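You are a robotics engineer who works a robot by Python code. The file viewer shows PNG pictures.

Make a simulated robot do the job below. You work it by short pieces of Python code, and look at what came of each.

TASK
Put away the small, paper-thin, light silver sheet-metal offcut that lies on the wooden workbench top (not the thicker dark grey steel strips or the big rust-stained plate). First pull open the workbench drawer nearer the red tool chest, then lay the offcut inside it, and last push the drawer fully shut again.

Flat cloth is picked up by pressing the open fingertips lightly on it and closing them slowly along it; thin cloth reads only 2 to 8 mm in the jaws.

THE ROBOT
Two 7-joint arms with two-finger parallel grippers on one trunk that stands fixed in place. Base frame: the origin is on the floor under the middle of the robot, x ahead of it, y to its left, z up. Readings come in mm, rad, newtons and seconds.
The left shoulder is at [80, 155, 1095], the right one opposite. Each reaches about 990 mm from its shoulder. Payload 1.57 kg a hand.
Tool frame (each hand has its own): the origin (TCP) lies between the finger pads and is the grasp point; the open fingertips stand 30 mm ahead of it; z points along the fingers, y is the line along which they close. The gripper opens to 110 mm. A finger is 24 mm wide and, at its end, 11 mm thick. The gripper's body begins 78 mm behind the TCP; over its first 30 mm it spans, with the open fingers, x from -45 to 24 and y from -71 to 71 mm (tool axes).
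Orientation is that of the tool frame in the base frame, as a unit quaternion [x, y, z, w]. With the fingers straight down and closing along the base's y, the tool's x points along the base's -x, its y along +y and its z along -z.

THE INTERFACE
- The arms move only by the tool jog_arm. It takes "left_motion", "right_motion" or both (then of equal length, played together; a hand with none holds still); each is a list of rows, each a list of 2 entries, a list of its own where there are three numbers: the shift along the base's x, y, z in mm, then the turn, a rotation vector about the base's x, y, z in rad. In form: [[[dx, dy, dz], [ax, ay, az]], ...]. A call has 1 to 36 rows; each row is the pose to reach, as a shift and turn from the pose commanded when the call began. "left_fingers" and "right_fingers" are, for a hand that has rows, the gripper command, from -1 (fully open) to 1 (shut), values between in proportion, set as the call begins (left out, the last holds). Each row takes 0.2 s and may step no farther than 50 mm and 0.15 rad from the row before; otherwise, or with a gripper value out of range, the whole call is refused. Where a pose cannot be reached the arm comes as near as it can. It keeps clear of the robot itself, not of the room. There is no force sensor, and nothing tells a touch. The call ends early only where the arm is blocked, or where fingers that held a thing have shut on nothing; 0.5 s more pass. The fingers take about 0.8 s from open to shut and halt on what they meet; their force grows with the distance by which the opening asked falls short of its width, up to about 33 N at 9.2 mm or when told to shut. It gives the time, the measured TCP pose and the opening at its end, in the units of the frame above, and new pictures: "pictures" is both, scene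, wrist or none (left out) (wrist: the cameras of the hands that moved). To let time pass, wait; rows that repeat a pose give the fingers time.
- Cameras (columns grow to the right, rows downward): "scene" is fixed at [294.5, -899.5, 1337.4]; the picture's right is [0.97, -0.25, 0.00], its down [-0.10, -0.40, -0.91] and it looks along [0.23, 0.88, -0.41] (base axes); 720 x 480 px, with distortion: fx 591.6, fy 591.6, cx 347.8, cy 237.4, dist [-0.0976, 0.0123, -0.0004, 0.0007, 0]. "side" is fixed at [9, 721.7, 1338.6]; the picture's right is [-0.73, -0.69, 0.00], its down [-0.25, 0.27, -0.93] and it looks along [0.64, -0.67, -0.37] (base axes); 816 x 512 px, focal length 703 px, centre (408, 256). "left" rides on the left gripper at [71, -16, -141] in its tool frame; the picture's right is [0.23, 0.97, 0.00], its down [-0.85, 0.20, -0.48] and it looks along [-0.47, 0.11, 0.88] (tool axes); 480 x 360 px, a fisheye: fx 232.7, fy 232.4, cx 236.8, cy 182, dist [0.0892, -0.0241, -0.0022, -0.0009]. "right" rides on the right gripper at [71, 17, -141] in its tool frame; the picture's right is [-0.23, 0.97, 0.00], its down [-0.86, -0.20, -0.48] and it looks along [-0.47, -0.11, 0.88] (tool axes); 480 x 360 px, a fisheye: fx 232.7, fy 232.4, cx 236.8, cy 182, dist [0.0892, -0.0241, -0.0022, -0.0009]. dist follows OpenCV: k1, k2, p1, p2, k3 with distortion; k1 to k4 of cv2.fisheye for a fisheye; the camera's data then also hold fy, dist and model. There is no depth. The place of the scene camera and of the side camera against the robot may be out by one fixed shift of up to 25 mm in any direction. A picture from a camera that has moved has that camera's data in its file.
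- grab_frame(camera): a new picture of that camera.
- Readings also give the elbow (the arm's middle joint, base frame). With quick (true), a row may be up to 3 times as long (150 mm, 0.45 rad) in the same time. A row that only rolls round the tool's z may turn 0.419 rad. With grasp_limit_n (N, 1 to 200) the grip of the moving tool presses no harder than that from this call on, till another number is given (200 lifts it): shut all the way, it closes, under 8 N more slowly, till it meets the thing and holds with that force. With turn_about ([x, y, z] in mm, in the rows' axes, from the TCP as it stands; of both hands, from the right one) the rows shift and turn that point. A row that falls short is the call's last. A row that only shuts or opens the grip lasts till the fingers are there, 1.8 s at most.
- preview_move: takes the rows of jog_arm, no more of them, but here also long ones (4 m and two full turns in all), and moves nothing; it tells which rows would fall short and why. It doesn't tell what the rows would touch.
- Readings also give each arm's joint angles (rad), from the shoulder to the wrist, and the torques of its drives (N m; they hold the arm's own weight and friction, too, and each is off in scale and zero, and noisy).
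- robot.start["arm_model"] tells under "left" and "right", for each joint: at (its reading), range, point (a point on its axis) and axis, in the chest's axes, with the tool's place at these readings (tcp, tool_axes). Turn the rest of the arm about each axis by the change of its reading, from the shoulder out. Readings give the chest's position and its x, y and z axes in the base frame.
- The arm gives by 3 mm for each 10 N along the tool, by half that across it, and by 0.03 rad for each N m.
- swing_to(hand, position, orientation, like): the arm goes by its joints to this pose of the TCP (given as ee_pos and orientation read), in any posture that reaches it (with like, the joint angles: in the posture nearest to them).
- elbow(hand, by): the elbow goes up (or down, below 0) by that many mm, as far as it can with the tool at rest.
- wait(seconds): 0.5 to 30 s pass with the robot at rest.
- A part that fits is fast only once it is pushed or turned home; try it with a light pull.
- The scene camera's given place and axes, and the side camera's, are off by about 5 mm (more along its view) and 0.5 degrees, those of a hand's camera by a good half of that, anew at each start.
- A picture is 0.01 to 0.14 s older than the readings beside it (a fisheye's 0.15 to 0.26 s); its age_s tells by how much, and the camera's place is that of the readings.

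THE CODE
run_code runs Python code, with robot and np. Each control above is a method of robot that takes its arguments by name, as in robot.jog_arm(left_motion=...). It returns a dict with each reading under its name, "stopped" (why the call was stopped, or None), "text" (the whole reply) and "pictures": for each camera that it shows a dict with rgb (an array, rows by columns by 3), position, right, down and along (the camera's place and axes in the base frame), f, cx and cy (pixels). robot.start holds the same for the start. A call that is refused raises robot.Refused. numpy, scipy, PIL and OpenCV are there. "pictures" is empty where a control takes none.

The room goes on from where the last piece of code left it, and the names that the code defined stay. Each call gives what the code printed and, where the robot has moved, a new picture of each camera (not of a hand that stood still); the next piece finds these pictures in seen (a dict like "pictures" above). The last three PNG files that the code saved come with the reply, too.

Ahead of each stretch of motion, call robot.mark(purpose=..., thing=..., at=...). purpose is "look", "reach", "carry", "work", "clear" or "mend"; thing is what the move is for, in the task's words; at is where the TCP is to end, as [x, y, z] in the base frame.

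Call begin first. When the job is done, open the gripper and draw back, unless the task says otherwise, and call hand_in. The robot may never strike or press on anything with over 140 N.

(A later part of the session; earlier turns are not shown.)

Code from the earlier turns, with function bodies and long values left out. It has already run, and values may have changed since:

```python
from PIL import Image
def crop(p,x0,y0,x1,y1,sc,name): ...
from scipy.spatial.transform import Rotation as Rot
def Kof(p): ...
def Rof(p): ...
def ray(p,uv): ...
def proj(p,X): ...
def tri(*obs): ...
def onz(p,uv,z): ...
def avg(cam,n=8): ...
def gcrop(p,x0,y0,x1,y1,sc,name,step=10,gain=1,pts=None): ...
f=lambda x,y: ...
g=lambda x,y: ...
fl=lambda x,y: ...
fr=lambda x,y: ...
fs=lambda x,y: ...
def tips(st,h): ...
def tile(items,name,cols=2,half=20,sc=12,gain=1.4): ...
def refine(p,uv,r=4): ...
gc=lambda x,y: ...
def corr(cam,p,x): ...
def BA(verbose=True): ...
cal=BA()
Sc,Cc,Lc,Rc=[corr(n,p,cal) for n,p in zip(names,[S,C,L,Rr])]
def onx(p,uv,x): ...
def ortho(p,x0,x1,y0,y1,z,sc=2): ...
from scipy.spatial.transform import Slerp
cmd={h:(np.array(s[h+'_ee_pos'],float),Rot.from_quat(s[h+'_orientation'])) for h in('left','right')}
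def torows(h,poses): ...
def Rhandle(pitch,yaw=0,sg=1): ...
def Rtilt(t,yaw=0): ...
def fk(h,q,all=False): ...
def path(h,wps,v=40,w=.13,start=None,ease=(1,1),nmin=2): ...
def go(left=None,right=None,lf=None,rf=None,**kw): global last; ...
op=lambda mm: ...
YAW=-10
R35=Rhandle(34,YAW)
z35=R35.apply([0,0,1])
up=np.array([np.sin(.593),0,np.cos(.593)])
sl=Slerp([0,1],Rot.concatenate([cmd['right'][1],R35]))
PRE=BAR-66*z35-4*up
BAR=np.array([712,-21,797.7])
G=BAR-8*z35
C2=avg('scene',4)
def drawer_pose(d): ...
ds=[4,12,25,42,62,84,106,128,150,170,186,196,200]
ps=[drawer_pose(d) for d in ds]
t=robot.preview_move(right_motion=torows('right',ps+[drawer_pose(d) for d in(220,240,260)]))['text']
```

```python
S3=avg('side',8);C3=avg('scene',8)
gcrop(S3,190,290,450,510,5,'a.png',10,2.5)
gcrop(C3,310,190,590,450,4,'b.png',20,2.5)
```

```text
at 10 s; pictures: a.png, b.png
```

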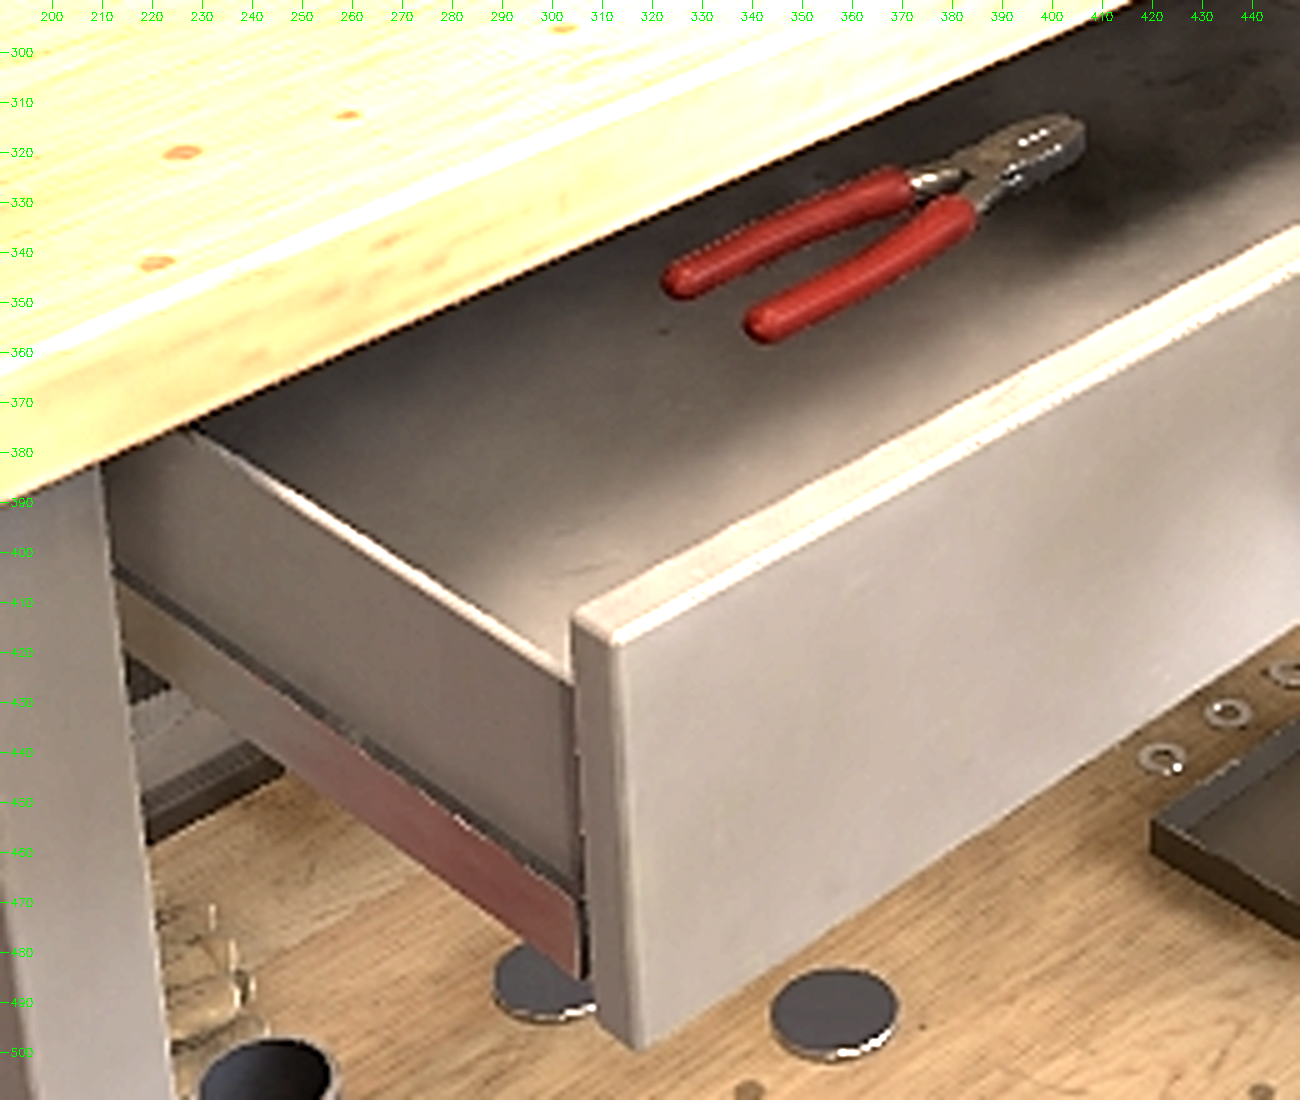

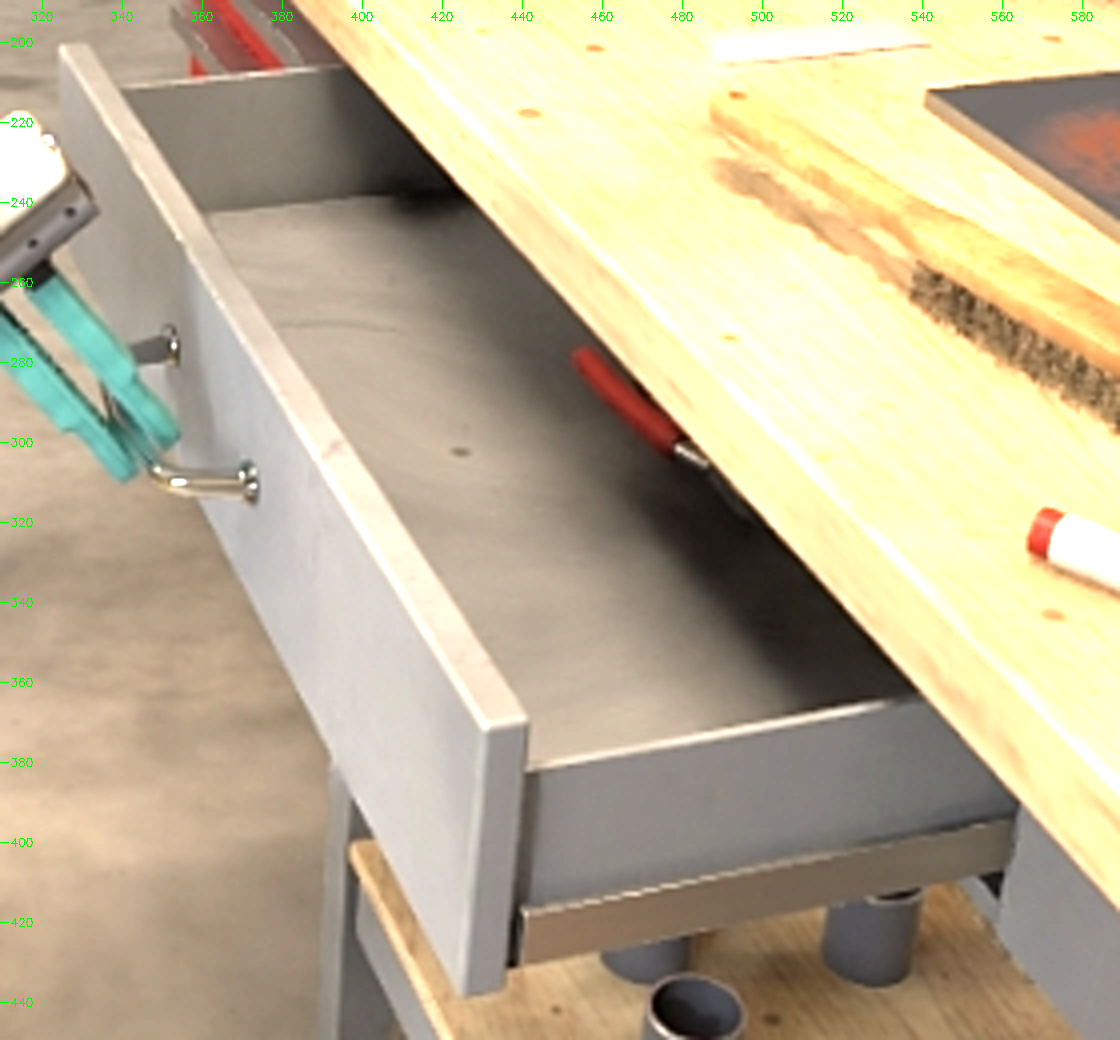

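```python
a=lambda x,y:(190+x/5-.5,290+y/5-.5)
b=lambda x,y:(310+x/4-.5,190+y/4-.5)
def ony(p,uv,y):
    o,d=ray(p,uv);return o+d*(y-o[1])/d[1]
print('front top outer',tri((Sc,a(612,641)),(Cc,b(58,46))),'inner',tri((Sc,a(570,612)),(Cc,b(87,43))))
print('plier end',tri((Sc,a(767,323)),(Cc,b(585,358))),tri((Sc,a(972,208)),(Cc,b(677,447))))
print('post',tri((Sc,(455,377.5)),(Cc,b(170,345))))
print('side wall top',[(z,onz(Sc,a(400,572),z).round(1),onz(Cc,b(240,76),z).round(1)) for z in(820,825,830)])
print('floor line',[ony(Cc,b(300,203),y).round(1) for y in(280,285,290)])
print('pliers',[onz(Sc,a(*u),762).round() for u in[(665,285),(750,330),(1083,135),(975,225)]])
Image.fromarray(np.clip(np.hstack([ortho(corr('side',S3,cal),550,850,-350,320,755,1),ortho(corr('scene',C3,cal),550,850,-350,320,755,1)])*2.5,0,255).astype(np.uint8)).save('a.png')
```

```text
front top outer (array([557.2, 296.6, 857.9]), [0.1, 0.1]) inner (array([573.3, 295.9, 858.2]), [0.3, 0.3])
plier end (array([776.5,  58.6, 756.5]), [0.5, 0.5]) (array([780.3, -38.7, 759.2]), [0.3, 0.3])
post (array([554.7,  45.2, 799.7]), [0.5, 0.5])
side wall top [(820, array([663.9, 280.1, 820. ]), array([670.4, 321. , 820. ])), (825, array([657.5, 284.4, 825. ]), array([666.7, 308.8, 825. ])), (830, array([651. , 288.7, 830. ]), array([663. , 296.6, 830. ]))]
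floor line [array([696. , 280. , 754.1]), array([697.7, 285. , 751.7]), array([699.4, 290. , 749.3])]
pliers [array([811.,  71., 762.]), array([769.,  72., 762.]), array([ 786., -101.,  762.]), array([767., -27., 762.])]
at 10 s; pictures: a.png
```

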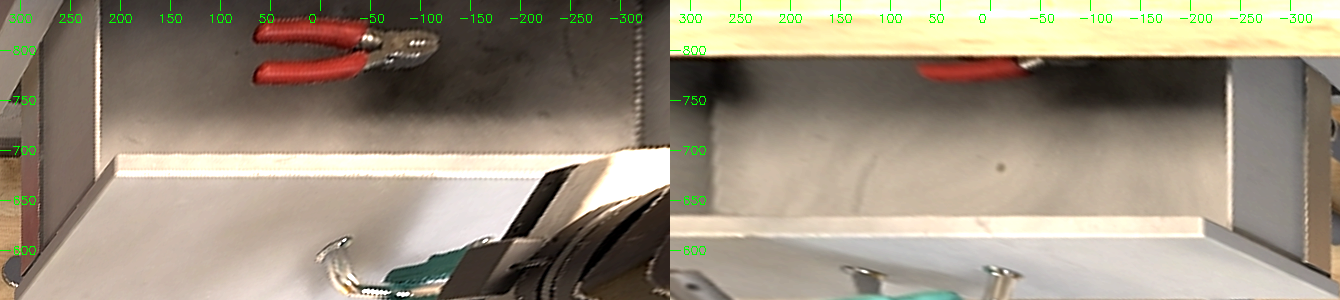

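```python
def drawer_pose(d):
    u=np.clip((d-30)/190,0,1);R=Rhandle(34+22*u,YAW);return (BAR+[-d,0,3.5*u]-R.apply([0,0,8]),R)
r4=go(right=[drawer_pose(d) for d in(205,214,225,236,246,252,255)])
RT=Rtilt(27);OFF=RT.apply([12,0,30])
HOV=np.array([908,96.5,918.])-OFF
sl=Slerp([0,1],Rot.concatenate([cmd['left'][1],RT]))
ps=path('left',[((800,170,1010),sl(.85)),(HOV,RT)],v=38)
t=robot.preview_move(left_motion=torows('left',ps))['text'];print(t,len(ps))
if not r4['stopped'] and r4['right_gripper_width']>9 and abs(r4['right_ee_pos'][0]-cmd['right'][0][0])<5 and 'every row' in t:
    robot.mark(purpose='reach',thing='sheet-metal offcut',at=list(map(float,HOV-[0,0,18])))
    r5=go(left=ps,lf=op(14))
    L5=avg('left',6);S5=avg('side',6);C5=avg('scene',6)
    OC=np.array([[969.4,116.3,902],[968.9,75.9,902],[845.6,80,902],[856.8,112.5,902],[863.8,116.8,902]])
    KN=cal[31:31+27].reshape(-1,3)
    gcrop(L5,0,0,480,270,2.8,'a.png',20,1.1,proj(corr('left',L5,cal),np.vstack([OC,KN,tips(r5,'left')])))
    gcrop(S5,215,195,325,285,11,'b.png',10,1.3,proj(Sc,np.vstack([OC,tips(r5,'left')])))
    gcrop(C5,470,150,570,220,12,'c.png',10,1.5,proj(Cc,np.vstack([OC,tips(r5,'left')])))
```

```text
right cmd [452.6 -19.6 807.7] err [-0.3 -1.7  0.5] [-0.001 -0.009  0.002]
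None time_s: 11.7
left_ee_pos: [577.0, 345.7, 1121.4]
left_orientation: [0.0, 1.0, 0.0, -0.001]
left_gripper_width: 110.1
left_joint angles: [0.248, 0.347, -0.047, 1.499, -0.143, 1.251, -0.25]
left_joint torques: [-2.45, -18.44, 1.0, -7.97, 0.01, -0.04, -0.01]
left_elbow: [243.7, 254.5, 1435.8]
right_ee_pos: [452.3, -21.3, 808.2]
right_orientation: [-0.655, 0.69, -0.268, 0.15]
right_gripper_width: 11.9
right_joint angles: [-0.691, 0.843, -0.098, 2.515, -2.286, 0.747, 1.417]
right_joint torques: [-3.9, -15.82, 1.41, 0.87, 0.12, -0.24, -0.06]
right_elbow: [329.0, 5.2, 1359.2]
right joints allow a turn about the tool's z of: [0.524, -1.745]
chest position: [83.2, 0.4, 1094.6]
chest axes: [[1.0, 0.0, -0.0032], [0.0, 1.0, -0.001], [0.0032, 0.001, 1.0]]
every row is in reach 14
left cmd [905.1  96.5 950.2] err [-1.1  1.7  2.9] [-0.002  0.005  0.001]
None time_s: 15.6
left_ee_pos: [904.0, 98.2, 953.1]
left_orientation: [-0.001, 0.973, -0.001, 0.231]
left_gripper_width: 13.8
left_joint angles: [-0.113, 1.122, -0.047, 0.752, -0.201, 0.819, 0.173]
left_joint torques: [-5.02, -30.24, -0.27, -9.03, -0.03, -0.7, 0.1]
left_elbow: [448.8, 137.8, 1232.2]
right_ee_pos: [451.2, -21.9, 808.8]
right_orientation: [-0.656, 0.69, -0.266, 0.15]
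right_gripper_width: 11.9
right_joint angles: [-0.693, 0.84, -0.098, 2.517, -2.283, 0.742, 1.414]
right_joint torques: [-2.76, -16.9, 0.24, 0.1, 0.14, 0.38, -0.07]
right_elbow: [327.0, 6.2, 1358.2]
left joints allow a turn about the tool's z of: [3.491, -2.094]
chest position: [84.9, -0.5, 1094.6]
chest axes: [[1.0, 0.0, -0.0037], [0.0, 1.0, -0.0004], [0.0037, 0.0004, 1.0]]
at 16 s; pictures: scene, right, left, side, a.png, b.png, c.png
```

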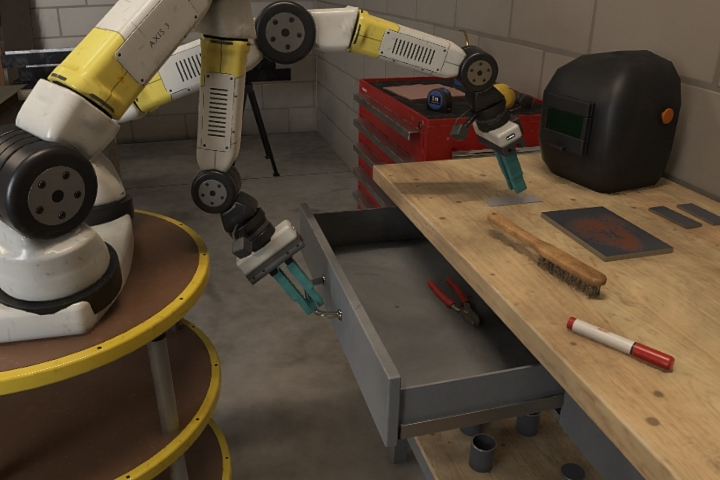

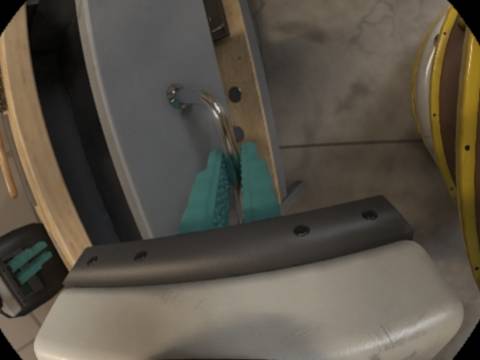

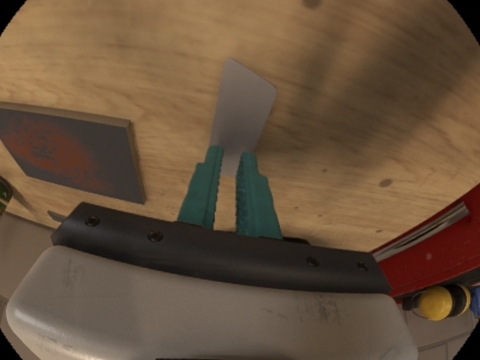

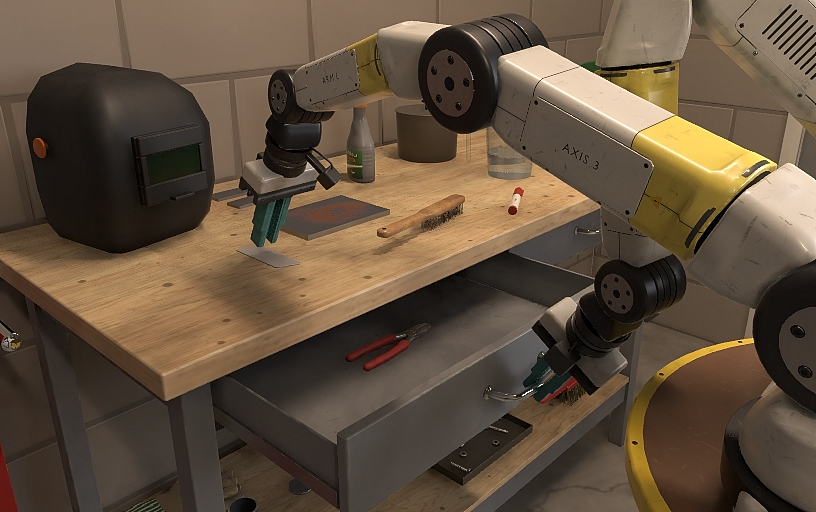

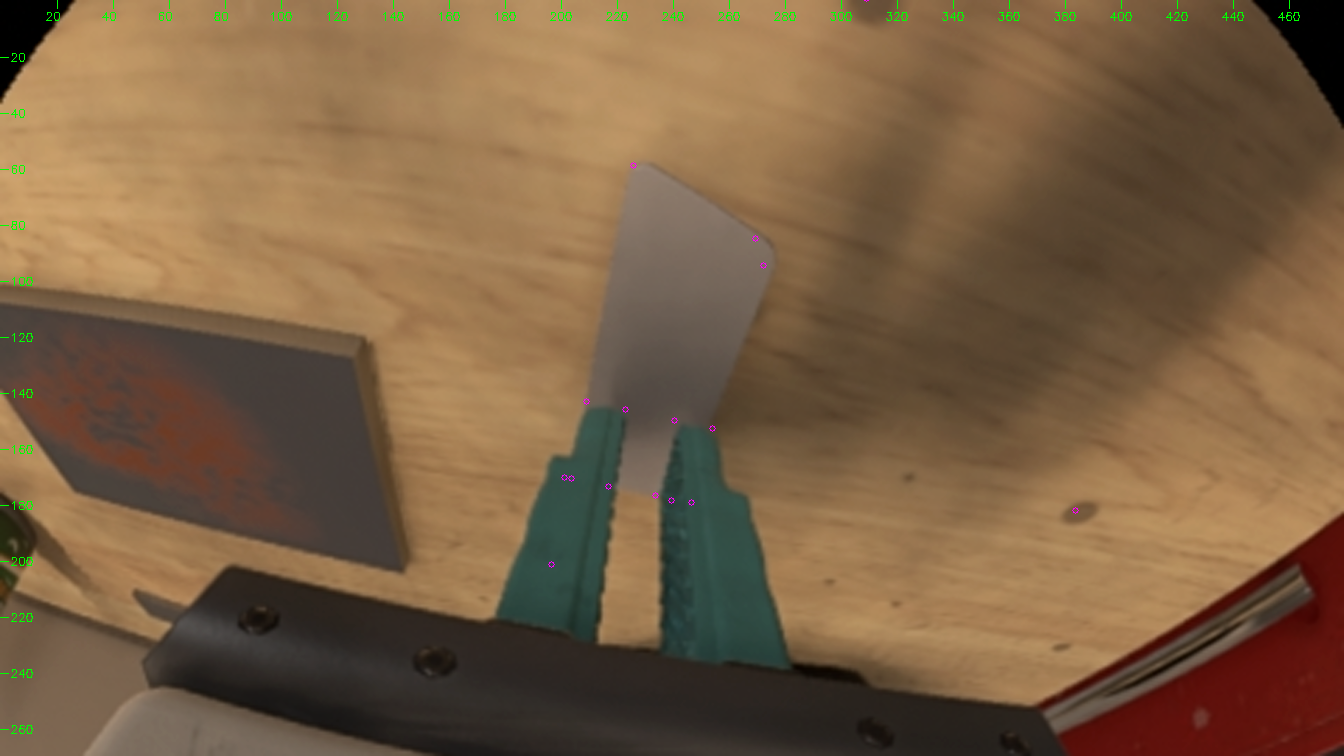

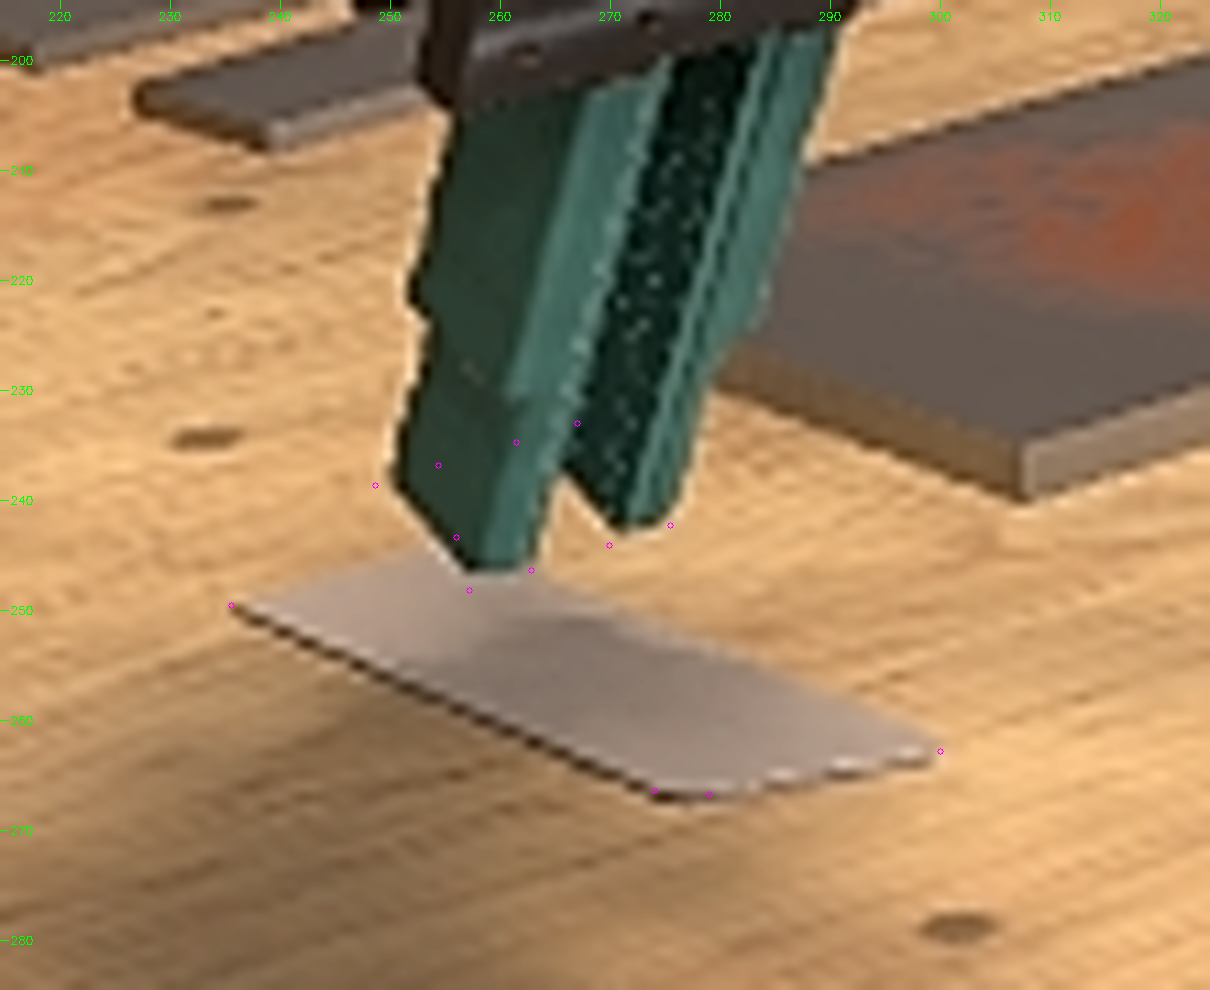

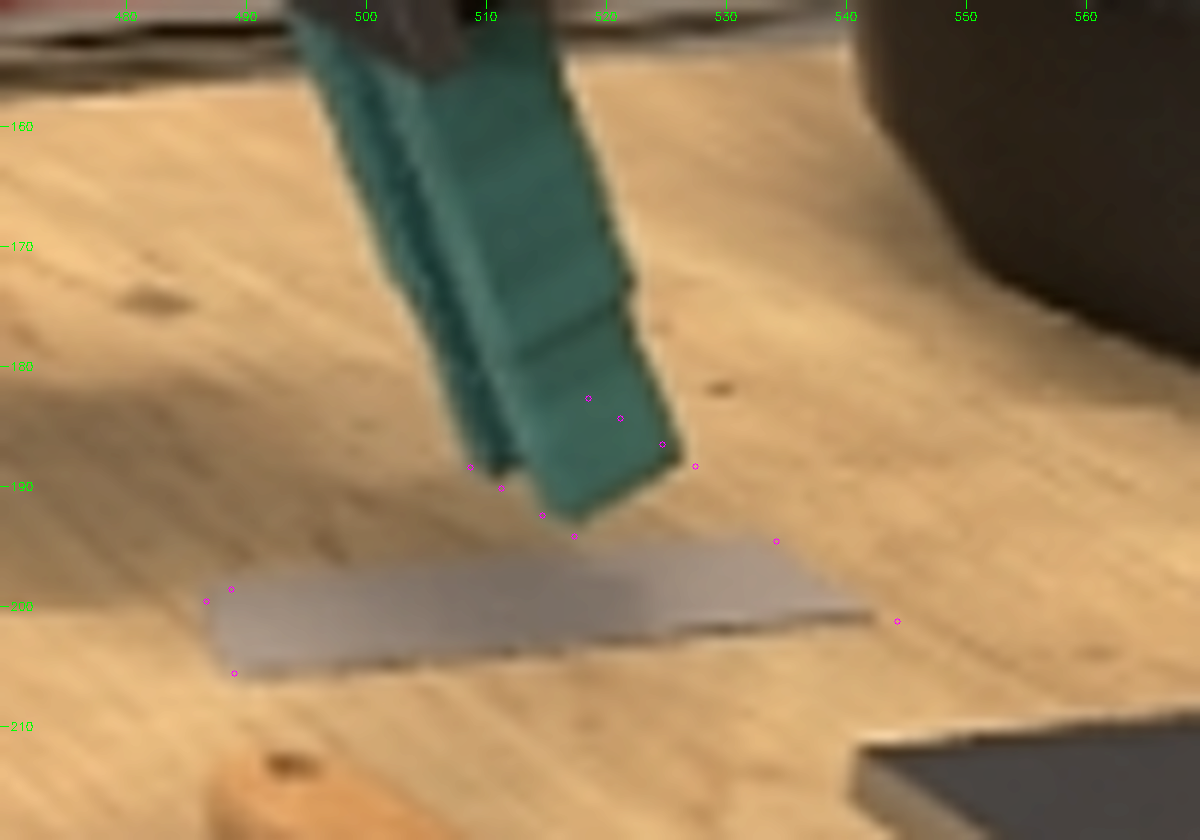

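```python
PR=np.array([905.5,95.3,927.5])
robot.mark(purpose='reach',thing='sheet-metal offcut',at=list(map(float,PR)))
r6=go(left=[(PR+[0,0,dz],RT) for dz in(16,9,4,1.5,0)])
L6=avg('left',6);S6=avg('side',6);C6=avg('scene',6)
gcrop(S6,215,195,325,285,11,'b.png',10,1.3,proj(Sc,OC))
gcrop(C6,470,150,570,220,12,'c.png',10,1.5,proj(Cc,OC))
Image.fromarray(ortho(corr('left',L6,cal),820,1000,20,170,902,5)).save('a.png')
```

```text
left cmd [905.5  95.3 927.5] err [-2.3  1.2  7. ] [-0.005 -0.003  0.003]
None time_s: 16.8
left_ee_pos: [903.2, 96.5, 934.5]
left_orientation: [-0.002, 0.972, -0.002, 0.235]
left_gripper_width: 13.8
left_joint angles: [-0.112, 1.136, -0.051, 0.784, -0.202, 0.766, 0.18]
left_joint torques: [-3.95, -22.53, 0.1, -6.32, 0.1, -0.6, 0.13]
left_elbow: [451.4, 134.0, 1229.2]
right_ee_pos: [451.2, -21.9, 808.8]
right_orientation: [-0.656, 0.691, -0.266, 0.149]
right_gripper_width: 11.9
right_joint angles: [-0.691, 0.841, -0.098, 2.515, -2.283, 0.74, 1.414]
right_joint torques: [-2.05, -16.84, 0.1, 0.07, -0.06, -0.22, -0.16]
right_elbow: [327.0, 6.2, 1358.2]
left joints allow a turn about the tool's z of: [3.491, -1.92]
chest position: [83.9, 0.8, 1094.5]
chest axes: [[1.0, 0.0001, -0.0031], [-0.0001, 1.0, -0.0004], [0.0031, 0.0004, 1.0]]
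at 17 s; pictures: scene, left, side, b.png, c.png, a.png
```

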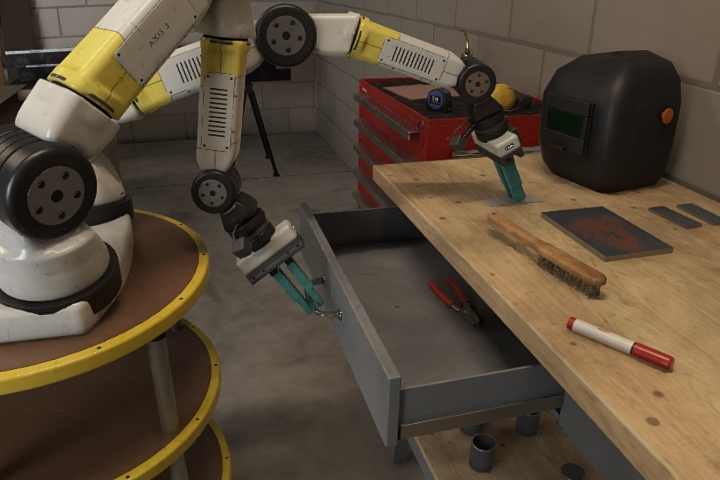

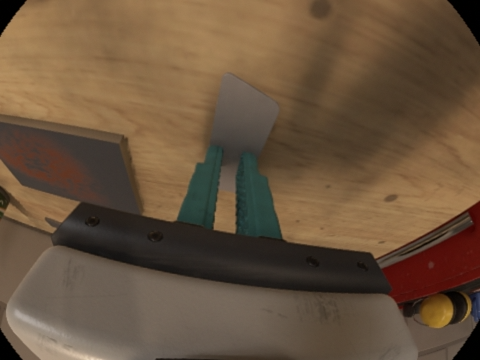

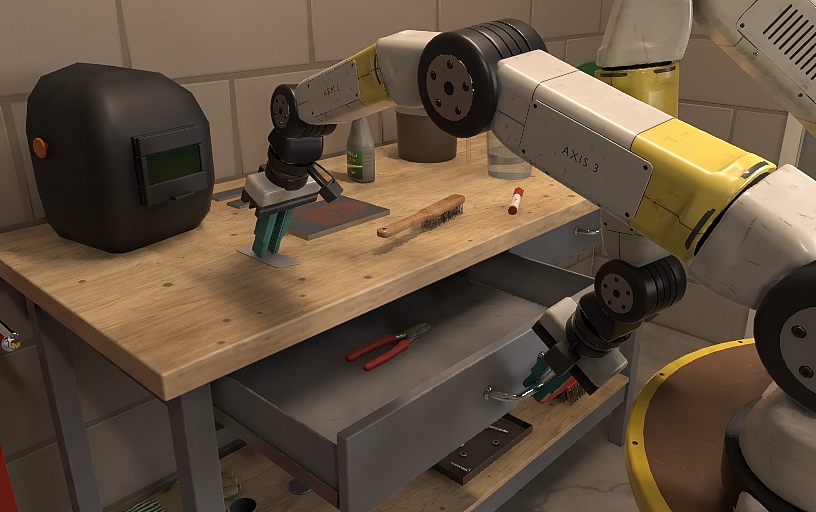

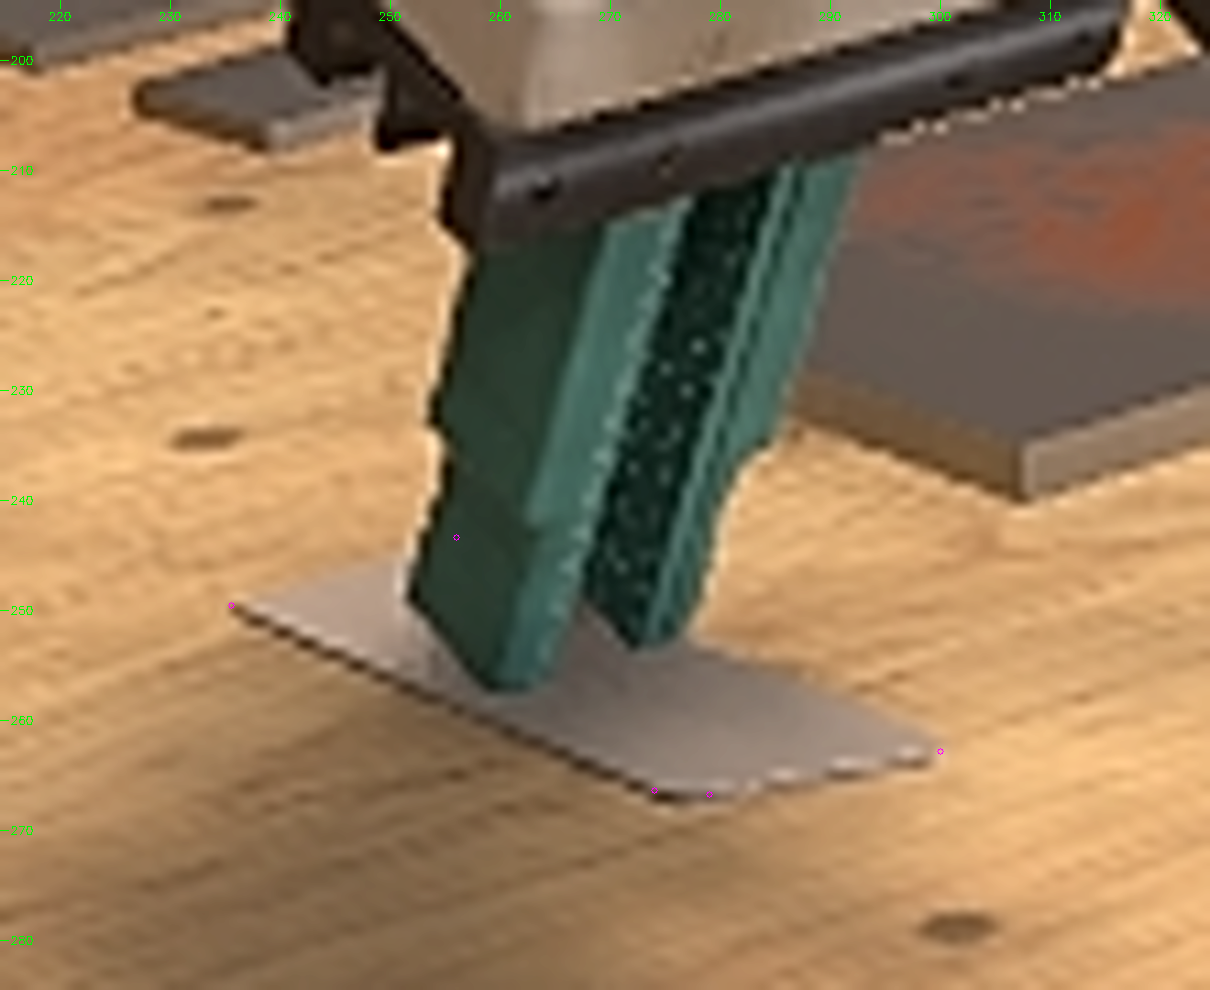

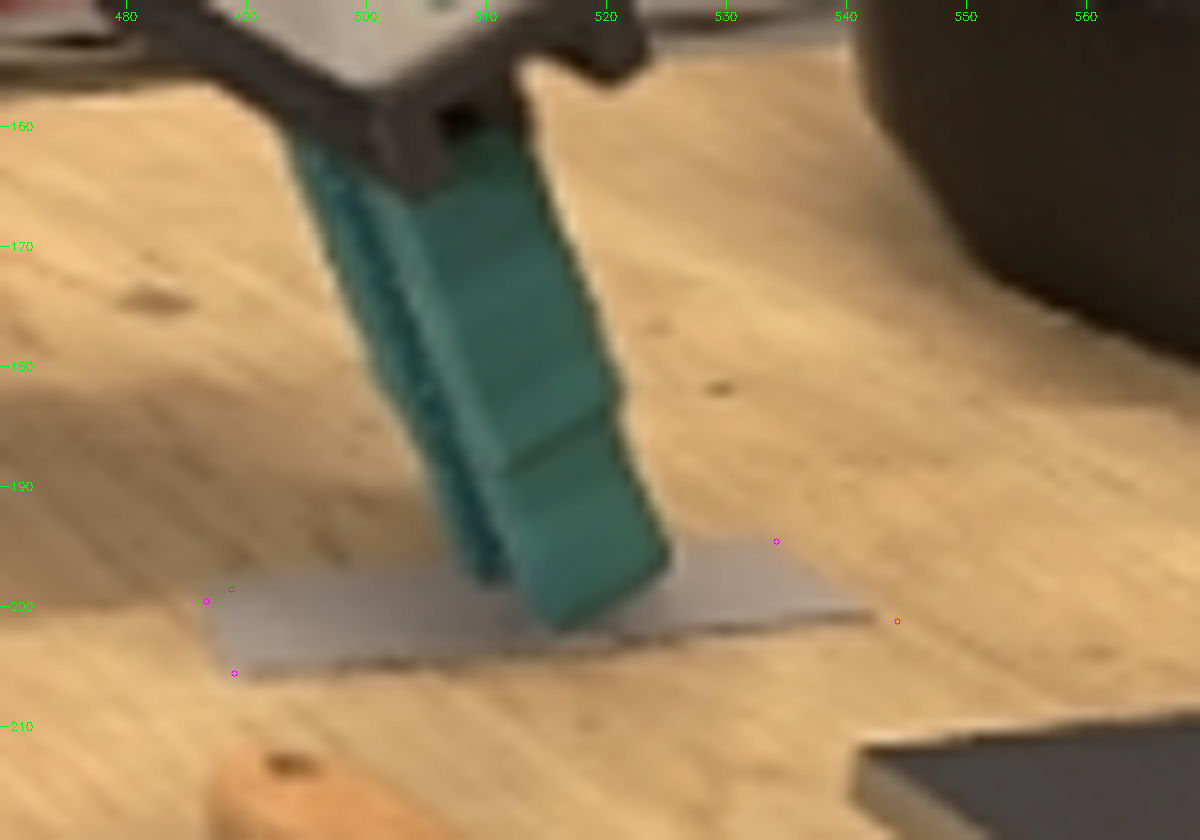

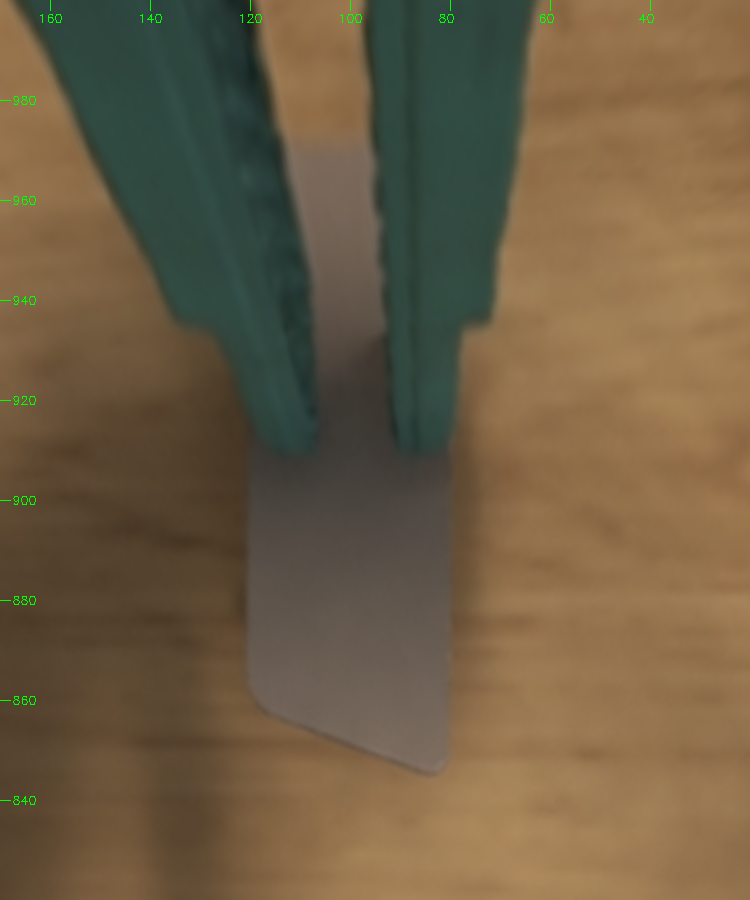

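```python
robot.mark(purpose='work',thing='sheet-metal offcut (slide to the bench edge)',at=[706.,95.3,930.])
ps=[(PR+[-d,0,min(d/60,1)*2.2],RT) for d in(3,9,18,30,44,59,74,89,104,119,133,145,154,160)]
r7=go(left=ps)
L7=avg('left',6);S7=avg('side',6);C7=avg('scene',6)
Image.fromarray(np.hstack([ortho(corr(n,p,cal),640,840,40,160,902,4) for n,p in(('left',L7),('side',S7),('scene',C7))])).save('a.png')
```

```text
left cmd [745.5  95.3 929.7] err [-0.4 -1.2  4.5] [-0.004 -0.009  0.001]
None time_s: 20.0
left_ee_pos: [745.1, 94.1, 934.2]
left_orientation: [-0.001, 0.971, -0.002, 0.238]
left_gripper_width: 13.8
left_joint angles: [-0.258, 0.721, -0.194, 1.67, -0.258, 0.304, 0.333]
left_joint torques: [-3.05, -18.52, -0.47, -3.33, 0.12, 0.67, 0.05]
left_elbow: [358.2, 134.0, 1373.7]
right_ee_pos: [451.2, -21.9, 808.8]
right_orientation: [-0.656, 0.691, -0.266, 0.149]
right_gripper_width: 11.9
right_joint angles: [-0.691, 0.84, -0.098, 2.515, -2.285, 0.74, 1.412]
right_joint torques: [-2.75, -16.46, 0.11, 0.22, 0.06, 0.33, -0.04]
right_elbow: [327.0, 6.2, 1358.2]
left joints allow a turn about the tool's z of: [4.014, -0.175]
chest position: [84.0, 0.7, 1094.5]
chest axes: [[1.0, 0.0, -0.0032], [0.0, 1.0, -0.0004], [0.0032, 0.0004, 1.0]]
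at 20 s; pictures: scene, left, side, a.png
```

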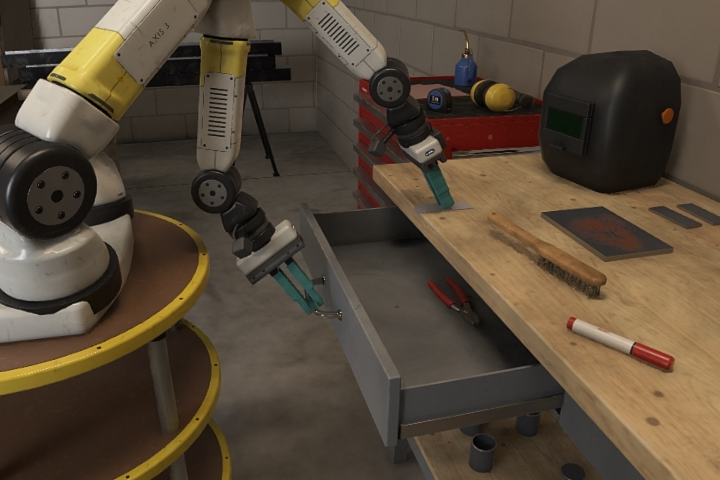

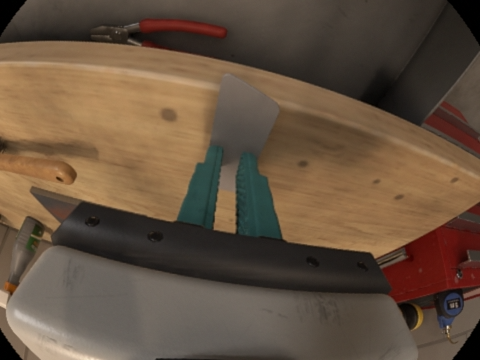

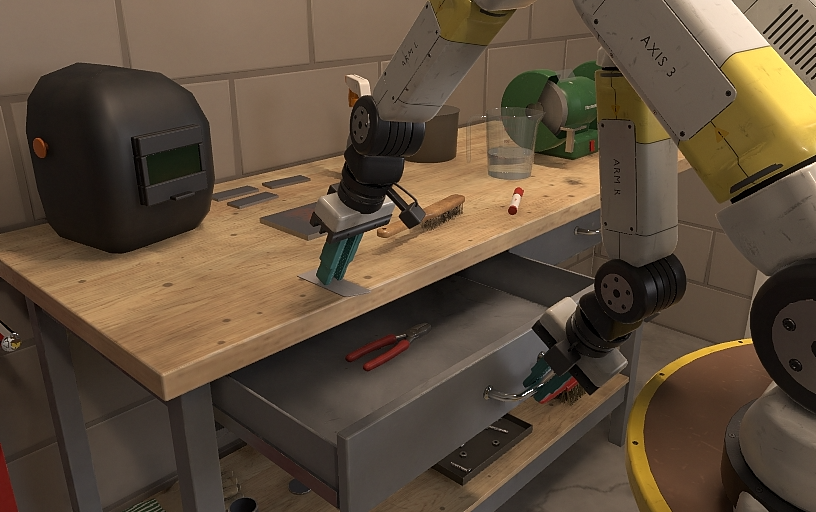

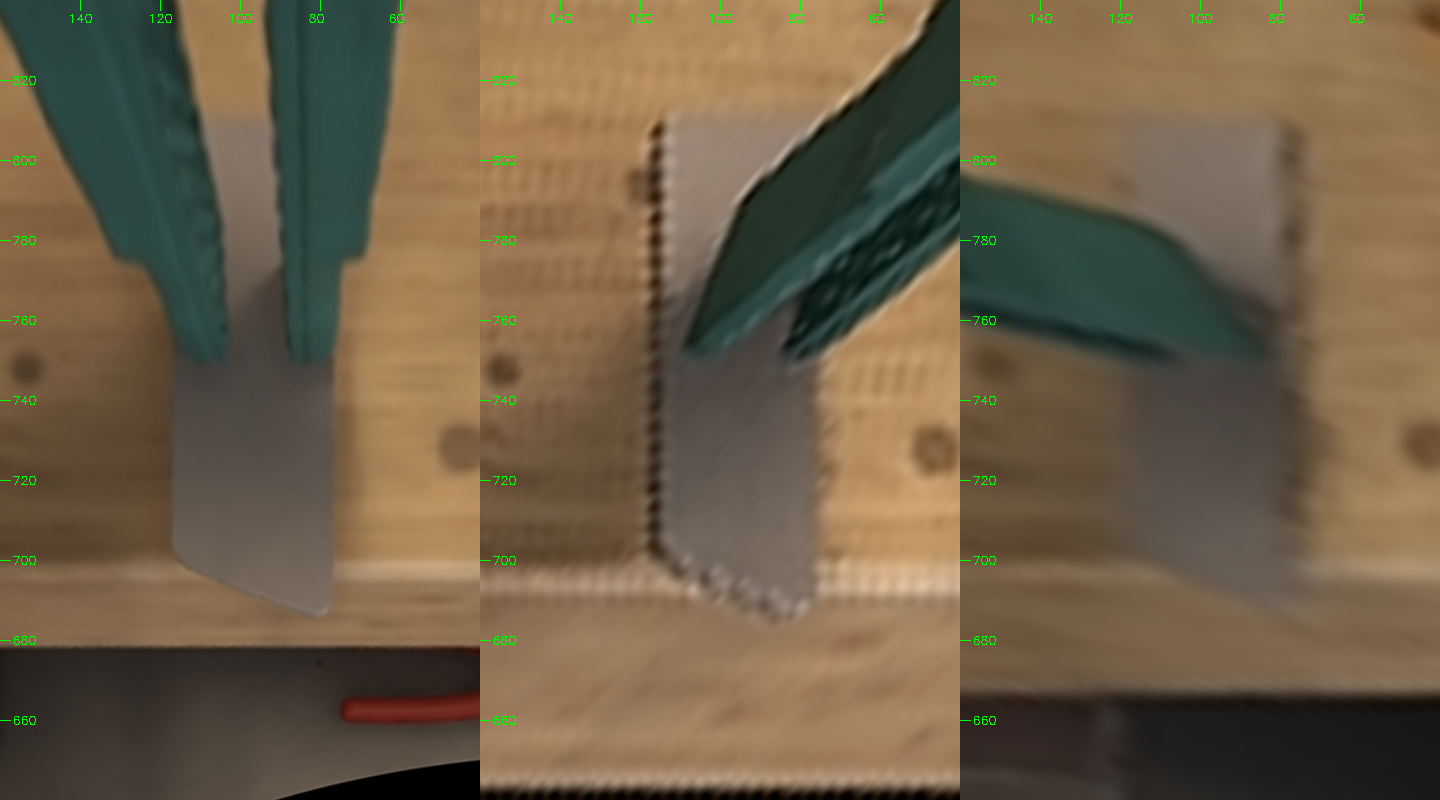

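```python
p0=cmd['left'][0].copy()
ps=[(p0+[-d,0,min(d/30,1)*.6],RT) for d in(3,9,17,25,32,37.5,40,41)]
r8=go(left=ps)
R0=Rtilt(0)
GP=np.array([680,95.5,923.])
robot.mark(purpose='reach',thing='sheet-metal offcut (overhanging end)',at=list(map(float,GP)))
p1=cmd['left'][0].copy()
ps=[(p1+[0,0,5],RT),(p1+[0,0,12],RT),(p1+[-1,0,18],Rtilt(25))]
if not r8['stopped']:
    go(left=ps)
    r9=go(left=path('left',[(GP+[0,0,24],R0)],w=.12,ease=(0,1)),lf=op(60))
    L9=avg('left',6);S9=avg('side',6);C9=avg('scene',6)
    Image.fromarray(np.hstack([ortho(corr(n,p,cal),620,800,40,160,902,4) for n,p in(('left',L9),('side',S9),('scene',C9))])).save('a.png')
    TT=tips(r9,'left');T2=TT.copy();T2[:,2]=902
    gcrop(L9,130,70,340,240,5,'b.png',20,1.3,proj(corr('left',L9,cal),np.vstack([TT,T2])))
    gcrop(S9,305,230,415,320,11,'c.png',10,1.3,proj(Sc,np.vstack([TT,T2])))
```

```text
left cmd [704.5  95.3 930.3] err [-0.8 -0.5  4.1] [-0.004 -0.009  0.001]
None time_s: 21.9
left_ee_pos: [703.7, 94.8, 934.4]
left_orientation: [-0.001, 0.971, -0.002, 0.238]
left_gripper_width: 13.5
left_joint angles: [-0.318, 0.649, -0.248, 1.826, -0.271, 0.227, 0.367]
left_joint torques: [-2.96, -18.42, -0.61, -4.26, 0.1, 0.25, 0.11]
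left_elbow: [338.1, 128.9, 1392.7]
right_ee_pos: [451.2, -21.9, 808.8]
right_orientation: [-0.656, 0.691, -0.266, 0.149]
right_gripper_width: 11.9
right_joint angles: [-0.691, 0.84, -0.098, 2.515, -2.285, 0.74, 1.412]
right_joint torques: [-2.73, -16.02, 0.02, 0.15, 0.1, 0.33, -0.07]
right_elbow: [327.0, 6.2, 1358.2]
left joints allow a turn about the tool's z of: [4.189, 0.0]
chest position: [83.9, 0.7, 1094.5]
chest axes: [[1.0, 0.0, -0.0031], [0.0, 1.0, -0.0004], [0.0031, 0.0004, 1.0]]
left cmd [703.5  95.3 948.3] err [-2.2  0.9  1.4] [ 0.003 -0.001  0.003]
None time_s: 23.4
left_ee_pos: [701.3, 96.2, 949.7]
left_orientation: [-0.001, 0.976, 0.002, 0.217]
left_gripper_width: 13.7
left_joint angles: [-0.279, 0.623, -0.188, 1.791, -0.318, 0.333, 0.394]
left_joint torques: [-2.12, -20.77, -0.05, -7.98, 0.04, -0.53, 0.03]
left_elbow: [331.8, 138.5, 1397.9]
right_ee_pos: [451.2, -21.9, 808.8]
right_orientation: [-0.656, 0.691, -0.266, 0.149]
right_gripper_width: 11.9
right_joint angles: [-0.691, 0.84, -0.098, 2.515, -2.285, 0.74, 1.414]
right_joint torques: [-2.96, -16.48, -0.18, 0.04, 0.28, 0.26, -0.14]
right_elbow: [327.0, 6.2, 1358.2]
left joints allow a turn about the tool's z of: [4.014, -0.175]
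chest position: [84.1, 0.8, 1094.5]
chest axes: [[1.0, 0.0, -0.0033], [0.0, 1.0, -0.0004], [0.0033, 0.0004, 1.0]]
left cmd [680.   95.5 947. ] err [-2.8 -1.5 -0.5] [ 0.002 -0.002  0.002]
None time_s: 24.9
left_ee_pos: [677.2, 94.0, 946.5]
left_orientation: [-0.001, 1.0, 0.001, 0.001]
left_gripper_width: 59.6
left_joint angles: [-0.145, 0.747, -0.028, 1.457, -0.178, 0.958, 0.23]
left_joint torques: [-3.01, -23.92, 0.17, -8.05, 0.03, -0.06, 0.02]
left_elbow: [373.7, 158.0, 1357.5]
right_ee_pos: [451.1, -21.9, 808.8]
right_orientation: [-0.656, 0.691, -0.266, 0.149]
right_gripper_width: 11.9
right_joint angles: [-0.691, 0.84, -0.096, 2.517, -2.285, 0.742, 1.414]
right_joint torques: [-2.73, -16.59, 0.29, -0.12, -0.04, 0.4, -0.08]
right_elbow: [327.0, 6.2, 1358.2]
left joints allow a turn about the tool's z of: [3.665, -0.873]
chest position: [84.2, 0.8, 1094.5]
chest axes: [[1.0, 0.0, -0.0034], [0.0, 1.0, -0.0004], [0.0034, 0.0004, 1.0]]
at 25 s; pictures: scene, left, side, a.png, b.png, c.png
```

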